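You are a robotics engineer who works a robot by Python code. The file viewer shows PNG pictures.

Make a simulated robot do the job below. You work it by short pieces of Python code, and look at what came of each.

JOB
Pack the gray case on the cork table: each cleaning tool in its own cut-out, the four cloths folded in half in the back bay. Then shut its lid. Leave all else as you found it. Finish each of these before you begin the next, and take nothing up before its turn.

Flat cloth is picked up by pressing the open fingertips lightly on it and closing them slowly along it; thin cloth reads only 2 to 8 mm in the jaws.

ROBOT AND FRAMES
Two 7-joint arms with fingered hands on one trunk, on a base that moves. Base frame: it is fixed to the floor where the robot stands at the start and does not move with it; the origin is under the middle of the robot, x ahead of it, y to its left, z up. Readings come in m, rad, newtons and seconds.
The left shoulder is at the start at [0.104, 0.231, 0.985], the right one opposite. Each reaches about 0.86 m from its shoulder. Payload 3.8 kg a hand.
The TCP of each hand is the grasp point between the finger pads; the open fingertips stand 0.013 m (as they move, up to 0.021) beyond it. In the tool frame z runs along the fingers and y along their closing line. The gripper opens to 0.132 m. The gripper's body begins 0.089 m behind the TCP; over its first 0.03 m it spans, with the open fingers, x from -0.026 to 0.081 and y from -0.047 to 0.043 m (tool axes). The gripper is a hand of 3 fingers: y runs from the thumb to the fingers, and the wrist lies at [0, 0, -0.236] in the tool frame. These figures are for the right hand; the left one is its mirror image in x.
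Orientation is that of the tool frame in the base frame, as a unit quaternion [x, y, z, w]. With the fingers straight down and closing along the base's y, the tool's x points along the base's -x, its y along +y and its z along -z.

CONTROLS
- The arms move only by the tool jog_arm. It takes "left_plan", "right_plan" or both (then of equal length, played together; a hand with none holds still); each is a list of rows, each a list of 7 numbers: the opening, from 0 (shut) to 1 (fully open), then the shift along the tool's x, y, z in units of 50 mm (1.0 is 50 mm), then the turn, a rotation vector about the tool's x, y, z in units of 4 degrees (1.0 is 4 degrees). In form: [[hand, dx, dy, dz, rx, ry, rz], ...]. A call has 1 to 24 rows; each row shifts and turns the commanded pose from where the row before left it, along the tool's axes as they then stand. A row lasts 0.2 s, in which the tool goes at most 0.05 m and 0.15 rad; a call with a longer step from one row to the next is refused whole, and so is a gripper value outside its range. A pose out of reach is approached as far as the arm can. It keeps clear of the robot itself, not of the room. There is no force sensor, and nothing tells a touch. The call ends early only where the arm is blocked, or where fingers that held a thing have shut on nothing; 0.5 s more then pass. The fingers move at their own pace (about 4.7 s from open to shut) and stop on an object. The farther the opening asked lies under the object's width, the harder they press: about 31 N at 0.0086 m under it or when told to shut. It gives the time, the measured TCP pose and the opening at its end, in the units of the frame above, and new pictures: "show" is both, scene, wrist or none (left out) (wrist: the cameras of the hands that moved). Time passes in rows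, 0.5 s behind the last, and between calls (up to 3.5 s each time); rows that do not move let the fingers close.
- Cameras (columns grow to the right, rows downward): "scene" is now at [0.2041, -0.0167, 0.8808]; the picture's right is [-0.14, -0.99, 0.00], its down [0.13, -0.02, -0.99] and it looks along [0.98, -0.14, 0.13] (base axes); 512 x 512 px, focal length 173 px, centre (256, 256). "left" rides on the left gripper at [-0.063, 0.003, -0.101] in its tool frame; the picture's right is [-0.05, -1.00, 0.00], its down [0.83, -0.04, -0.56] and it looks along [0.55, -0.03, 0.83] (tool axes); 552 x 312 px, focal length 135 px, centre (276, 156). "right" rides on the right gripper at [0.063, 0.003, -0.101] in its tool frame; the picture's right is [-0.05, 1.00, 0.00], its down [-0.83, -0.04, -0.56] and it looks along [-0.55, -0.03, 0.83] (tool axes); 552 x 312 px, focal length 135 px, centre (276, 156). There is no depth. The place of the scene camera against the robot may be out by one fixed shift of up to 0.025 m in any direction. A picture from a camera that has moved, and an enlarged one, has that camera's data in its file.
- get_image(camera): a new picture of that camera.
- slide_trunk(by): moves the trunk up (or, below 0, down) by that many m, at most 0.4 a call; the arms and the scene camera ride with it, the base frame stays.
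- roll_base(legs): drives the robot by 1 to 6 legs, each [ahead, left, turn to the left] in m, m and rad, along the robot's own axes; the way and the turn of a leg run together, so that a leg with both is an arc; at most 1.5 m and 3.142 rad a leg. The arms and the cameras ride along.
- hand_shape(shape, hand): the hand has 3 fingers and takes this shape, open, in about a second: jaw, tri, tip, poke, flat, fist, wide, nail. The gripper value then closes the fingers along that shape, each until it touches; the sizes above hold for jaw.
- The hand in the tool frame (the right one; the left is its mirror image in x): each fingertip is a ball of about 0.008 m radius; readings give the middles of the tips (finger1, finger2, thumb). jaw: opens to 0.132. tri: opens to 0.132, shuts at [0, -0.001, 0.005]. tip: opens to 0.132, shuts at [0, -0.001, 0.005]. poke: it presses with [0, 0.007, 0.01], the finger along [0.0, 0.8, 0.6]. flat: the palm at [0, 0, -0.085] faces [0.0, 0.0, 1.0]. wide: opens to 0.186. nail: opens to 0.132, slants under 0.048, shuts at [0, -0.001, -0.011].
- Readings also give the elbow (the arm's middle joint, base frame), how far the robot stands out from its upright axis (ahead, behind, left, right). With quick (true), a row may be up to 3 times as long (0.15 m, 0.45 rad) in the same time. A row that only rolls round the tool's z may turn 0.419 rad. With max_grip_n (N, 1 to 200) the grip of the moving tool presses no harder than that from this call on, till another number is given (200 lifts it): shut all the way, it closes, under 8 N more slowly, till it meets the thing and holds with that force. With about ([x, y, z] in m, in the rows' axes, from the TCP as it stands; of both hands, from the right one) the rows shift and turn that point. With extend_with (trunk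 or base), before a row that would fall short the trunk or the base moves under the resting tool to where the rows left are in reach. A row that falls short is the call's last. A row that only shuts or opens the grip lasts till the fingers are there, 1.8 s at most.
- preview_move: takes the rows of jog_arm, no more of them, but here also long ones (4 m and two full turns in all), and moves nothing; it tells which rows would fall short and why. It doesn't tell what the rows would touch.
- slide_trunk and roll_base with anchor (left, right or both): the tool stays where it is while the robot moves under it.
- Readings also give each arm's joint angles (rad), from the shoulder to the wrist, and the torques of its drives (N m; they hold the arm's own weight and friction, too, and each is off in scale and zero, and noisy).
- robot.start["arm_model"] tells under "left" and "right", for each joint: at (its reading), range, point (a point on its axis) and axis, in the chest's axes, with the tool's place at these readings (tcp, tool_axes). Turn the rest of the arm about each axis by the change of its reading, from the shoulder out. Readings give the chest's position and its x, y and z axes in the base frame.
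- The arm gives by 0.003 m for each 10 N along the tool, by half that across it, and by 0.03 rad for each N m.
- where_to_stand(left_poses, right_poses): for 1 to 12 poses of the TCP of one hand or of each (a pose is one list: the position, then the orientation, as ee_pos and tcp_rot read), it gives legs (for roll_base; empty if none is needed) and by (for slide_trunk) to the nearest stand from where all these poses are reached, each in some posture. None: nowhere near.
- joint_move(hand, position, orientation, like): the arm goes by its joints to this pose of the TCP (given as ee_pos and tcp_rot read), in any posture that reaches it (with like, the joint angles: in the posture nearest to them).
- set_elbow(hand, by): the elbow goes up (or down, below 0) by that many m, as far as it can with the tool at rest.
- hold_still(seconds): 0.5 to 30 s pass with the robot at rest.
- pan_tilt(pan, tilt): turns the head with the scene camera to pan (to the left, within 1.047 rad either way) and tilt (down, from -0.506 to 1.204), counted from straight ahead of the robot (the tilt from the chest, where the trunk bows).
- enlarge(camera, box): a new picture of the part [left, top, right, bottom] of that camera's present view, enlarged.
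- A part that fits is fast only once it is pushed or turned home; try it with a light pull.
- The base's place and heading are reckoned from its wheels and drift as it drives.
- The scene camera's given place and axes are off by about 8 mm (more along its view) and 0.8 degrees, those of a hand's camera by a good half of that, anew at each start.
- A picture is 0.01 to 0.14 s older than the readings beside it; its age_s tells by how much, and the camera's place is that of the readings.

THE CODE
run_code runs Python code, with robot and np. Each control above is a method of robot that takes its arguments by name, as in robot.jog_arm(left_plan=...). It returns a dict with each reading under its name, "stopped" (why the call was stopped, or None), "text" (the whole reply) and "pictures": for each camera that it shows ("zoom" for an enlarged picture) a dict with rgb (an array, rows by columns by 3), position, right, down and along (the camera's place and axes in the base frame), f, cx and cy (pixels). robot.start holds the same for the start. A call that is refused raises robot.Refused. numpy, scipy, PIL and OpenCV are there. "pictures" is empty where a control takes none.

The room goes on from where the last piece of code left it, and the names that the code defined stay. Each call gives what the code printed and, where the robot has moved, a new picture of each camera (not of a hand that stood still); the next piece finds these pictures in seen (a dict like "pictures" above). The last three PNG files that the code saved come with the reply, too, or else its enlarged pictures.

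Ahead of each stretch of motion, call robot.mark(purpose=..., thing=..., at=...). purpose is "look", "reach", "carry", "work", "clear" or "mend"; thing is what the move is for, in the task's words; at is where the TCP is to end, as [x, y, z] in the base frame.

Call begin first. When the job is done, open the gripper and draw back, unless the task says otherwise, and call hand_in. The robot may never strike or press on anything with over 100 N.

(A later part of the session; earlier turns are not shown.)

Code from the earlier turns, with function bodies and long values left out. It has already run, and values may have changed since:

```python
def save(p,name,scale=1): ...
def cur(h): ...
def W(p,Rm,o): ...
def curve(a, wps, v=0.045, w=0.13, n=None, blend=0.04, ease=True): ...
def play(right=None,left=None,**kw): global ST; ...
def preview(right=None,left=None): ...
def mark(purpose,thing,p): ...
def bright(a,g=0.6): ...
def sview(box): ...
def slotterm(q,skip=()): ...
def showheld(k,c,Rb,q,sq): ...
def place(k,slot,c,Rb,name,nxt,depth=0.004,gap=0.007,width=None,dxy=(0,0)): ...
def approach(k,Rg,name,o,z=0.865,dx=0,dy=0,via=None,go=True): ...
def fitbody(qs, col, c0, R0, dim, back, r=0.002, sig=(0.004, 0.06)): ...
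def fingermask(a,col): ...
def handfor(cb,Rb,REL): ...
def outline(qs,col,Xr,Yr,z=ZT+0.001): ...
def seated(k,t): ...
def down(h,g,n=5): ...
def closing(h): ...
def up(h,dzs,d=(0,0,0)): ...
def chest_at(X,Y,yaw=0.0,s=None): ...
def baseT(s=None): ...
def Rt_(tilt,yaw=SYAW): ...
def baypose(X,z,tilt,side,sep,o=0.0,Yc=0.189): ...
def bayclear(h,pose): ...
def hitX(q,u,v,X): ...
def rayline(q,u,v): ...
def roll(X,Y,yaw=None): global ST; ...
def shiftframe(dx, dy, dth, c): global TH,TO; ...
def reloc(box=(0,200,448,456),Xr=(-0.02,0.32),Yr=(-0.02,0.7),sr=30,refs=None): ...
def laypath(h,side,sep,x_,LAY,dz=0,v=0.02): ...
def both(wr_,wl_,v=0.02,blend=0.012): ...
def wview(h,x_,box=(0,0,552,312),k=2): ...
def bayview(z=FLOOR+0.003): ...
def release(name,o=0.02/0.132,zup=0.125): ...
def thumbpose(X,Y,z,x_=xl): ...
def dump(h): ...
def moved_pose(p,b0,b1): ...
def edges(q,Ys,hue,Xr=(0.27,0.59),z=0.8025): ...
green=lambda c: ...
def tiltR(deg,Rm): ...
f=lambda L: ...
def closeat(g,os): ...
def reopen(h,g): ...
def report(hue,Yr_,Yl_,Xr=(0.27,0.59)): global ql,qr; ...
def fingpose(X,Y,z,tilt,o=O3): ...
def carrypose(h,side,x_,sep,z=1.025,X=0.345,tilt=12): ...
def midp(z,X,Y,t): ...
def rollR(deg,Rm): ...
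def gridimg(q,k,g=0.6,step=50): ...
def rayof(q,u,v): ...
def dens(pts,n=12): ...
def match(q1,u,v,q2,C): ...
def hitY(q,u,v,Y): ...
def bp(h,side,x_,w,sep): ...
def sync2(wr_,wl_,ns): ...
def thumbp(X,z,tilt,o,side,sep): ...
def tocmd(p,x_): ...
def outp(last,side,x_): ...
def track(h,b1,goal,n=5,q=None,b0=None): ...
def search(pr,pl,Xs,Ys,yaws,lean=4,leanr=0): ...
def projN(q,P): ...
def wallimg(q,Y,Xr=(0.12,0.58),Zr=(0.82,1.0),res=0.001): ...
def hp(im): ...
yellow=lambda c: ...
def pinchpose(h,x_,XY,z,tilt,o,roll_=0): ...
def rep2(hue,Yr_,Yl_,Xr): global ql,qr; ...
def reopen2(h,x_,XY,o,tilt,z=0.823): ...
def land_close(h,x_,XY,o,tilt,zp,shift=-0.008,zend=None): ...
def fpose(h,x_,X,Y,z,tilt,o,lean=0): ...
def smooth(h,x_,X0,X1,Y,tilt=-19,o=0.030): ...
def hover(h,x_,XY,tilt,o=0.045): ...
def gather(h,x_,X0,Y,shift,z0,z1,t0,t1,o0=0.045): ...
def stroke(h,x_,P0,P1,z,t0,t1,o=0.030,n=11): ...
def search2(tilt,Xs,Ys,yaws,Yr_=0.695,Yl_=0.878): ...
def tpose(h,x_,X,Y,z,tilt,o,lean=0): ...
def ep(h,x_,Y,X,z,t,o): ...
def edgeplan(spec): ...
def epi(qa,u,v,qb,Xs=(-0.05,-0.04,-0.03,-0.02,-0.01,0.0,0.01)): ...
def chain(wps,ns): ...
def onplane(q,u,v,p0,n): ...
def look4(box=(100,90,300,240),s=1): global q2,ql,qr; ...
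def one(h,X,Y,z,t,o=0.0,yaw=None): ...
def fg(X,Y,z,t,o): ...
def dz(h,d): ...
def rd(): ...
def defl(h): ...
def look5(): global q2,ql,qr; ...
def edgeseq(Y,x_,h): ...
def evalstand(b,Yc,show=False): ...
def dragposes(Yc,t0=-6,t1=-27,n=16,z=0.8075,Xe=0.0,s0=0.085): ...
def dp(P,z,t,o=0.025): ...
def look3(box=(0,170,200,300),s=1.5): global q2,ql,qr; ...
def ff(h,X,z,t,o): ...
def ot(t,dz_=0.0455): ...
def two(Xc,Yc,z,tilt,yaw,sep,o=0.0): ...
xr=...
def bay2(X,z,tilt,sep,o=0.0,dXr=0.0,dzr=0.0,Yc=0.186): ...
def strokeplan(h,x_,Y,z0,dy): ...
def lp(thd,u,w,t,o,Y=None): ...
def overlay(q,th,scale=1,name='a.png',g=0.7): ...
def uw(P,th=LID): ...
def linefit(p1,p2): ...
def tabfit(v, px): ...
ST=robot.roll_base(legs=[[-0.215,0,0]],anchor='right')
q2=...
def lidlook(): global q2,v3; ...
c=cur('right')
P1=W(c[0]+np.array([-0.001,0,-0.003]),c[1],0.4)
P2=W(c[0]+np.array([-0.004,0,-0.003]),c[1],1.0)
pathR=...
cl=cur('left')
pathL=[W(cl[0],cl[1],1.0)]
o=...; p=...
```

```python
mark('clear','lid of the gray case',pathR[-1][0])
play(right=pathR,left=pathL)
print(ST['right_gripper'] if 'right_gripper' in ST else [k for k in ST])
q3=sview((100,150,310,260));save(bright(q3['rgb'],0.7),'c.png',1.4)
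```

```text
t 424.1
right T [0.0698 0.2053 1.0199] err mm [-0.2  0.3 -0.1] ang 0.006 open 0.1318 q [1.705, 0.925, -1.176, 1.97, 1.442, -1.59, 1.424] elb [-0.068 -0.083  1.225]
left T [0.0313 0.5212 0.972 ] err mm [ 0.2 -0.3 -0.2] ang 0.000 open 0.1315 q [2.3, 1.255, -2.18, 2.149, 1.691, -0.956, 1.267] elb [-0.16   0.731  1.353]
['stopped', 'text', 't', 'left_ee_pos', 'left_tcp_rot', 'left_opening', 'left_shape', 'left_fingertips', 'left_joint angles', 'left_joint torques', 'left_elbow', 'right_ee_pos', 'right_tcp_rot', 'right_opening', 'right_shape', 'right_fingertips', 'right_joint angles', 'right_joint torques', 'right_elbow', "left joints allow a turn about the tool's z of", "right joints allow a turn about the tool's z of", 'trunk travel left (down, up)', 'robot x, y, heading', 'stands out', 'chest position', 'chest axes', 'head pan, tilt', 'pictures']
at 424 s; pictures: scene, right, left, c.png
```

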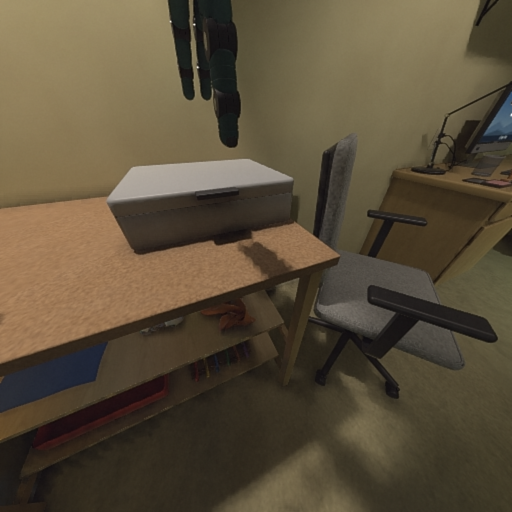

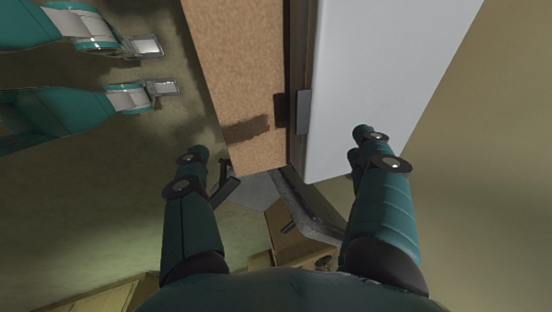

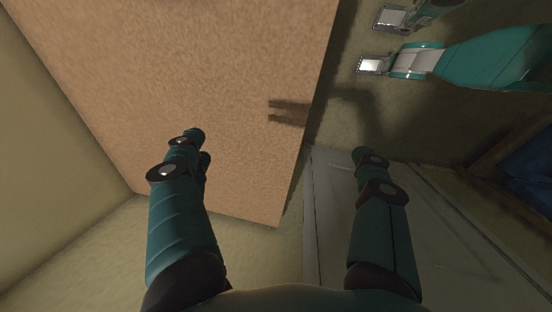

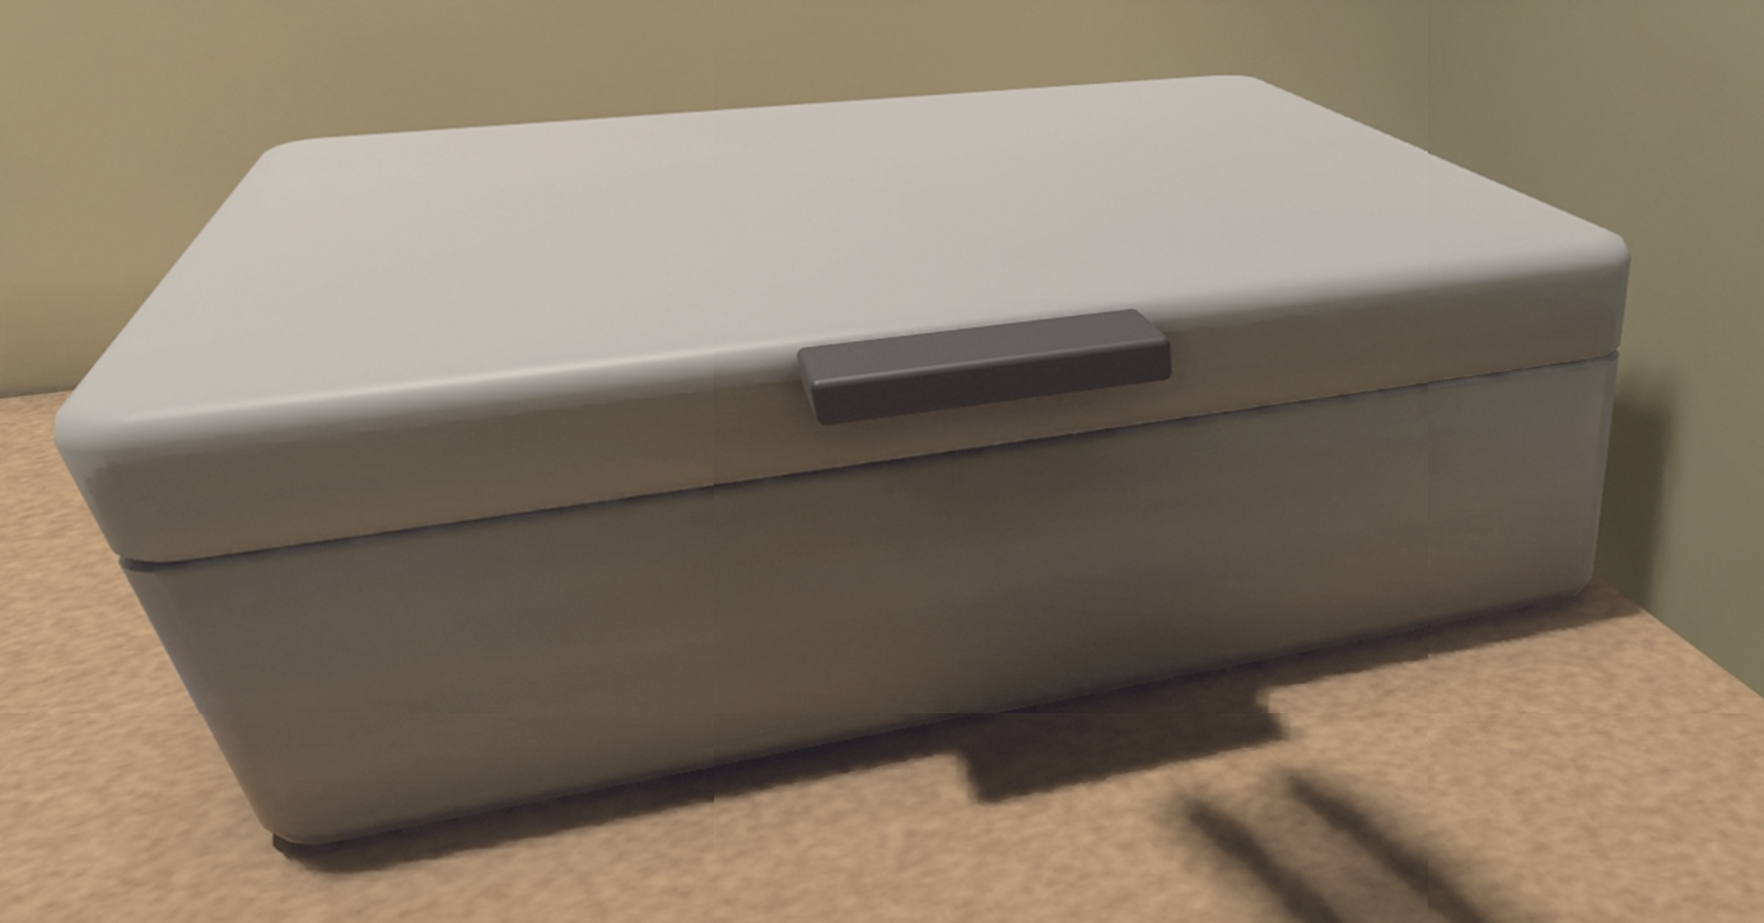

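Request:
hand_in()

```text
Handed in.
```

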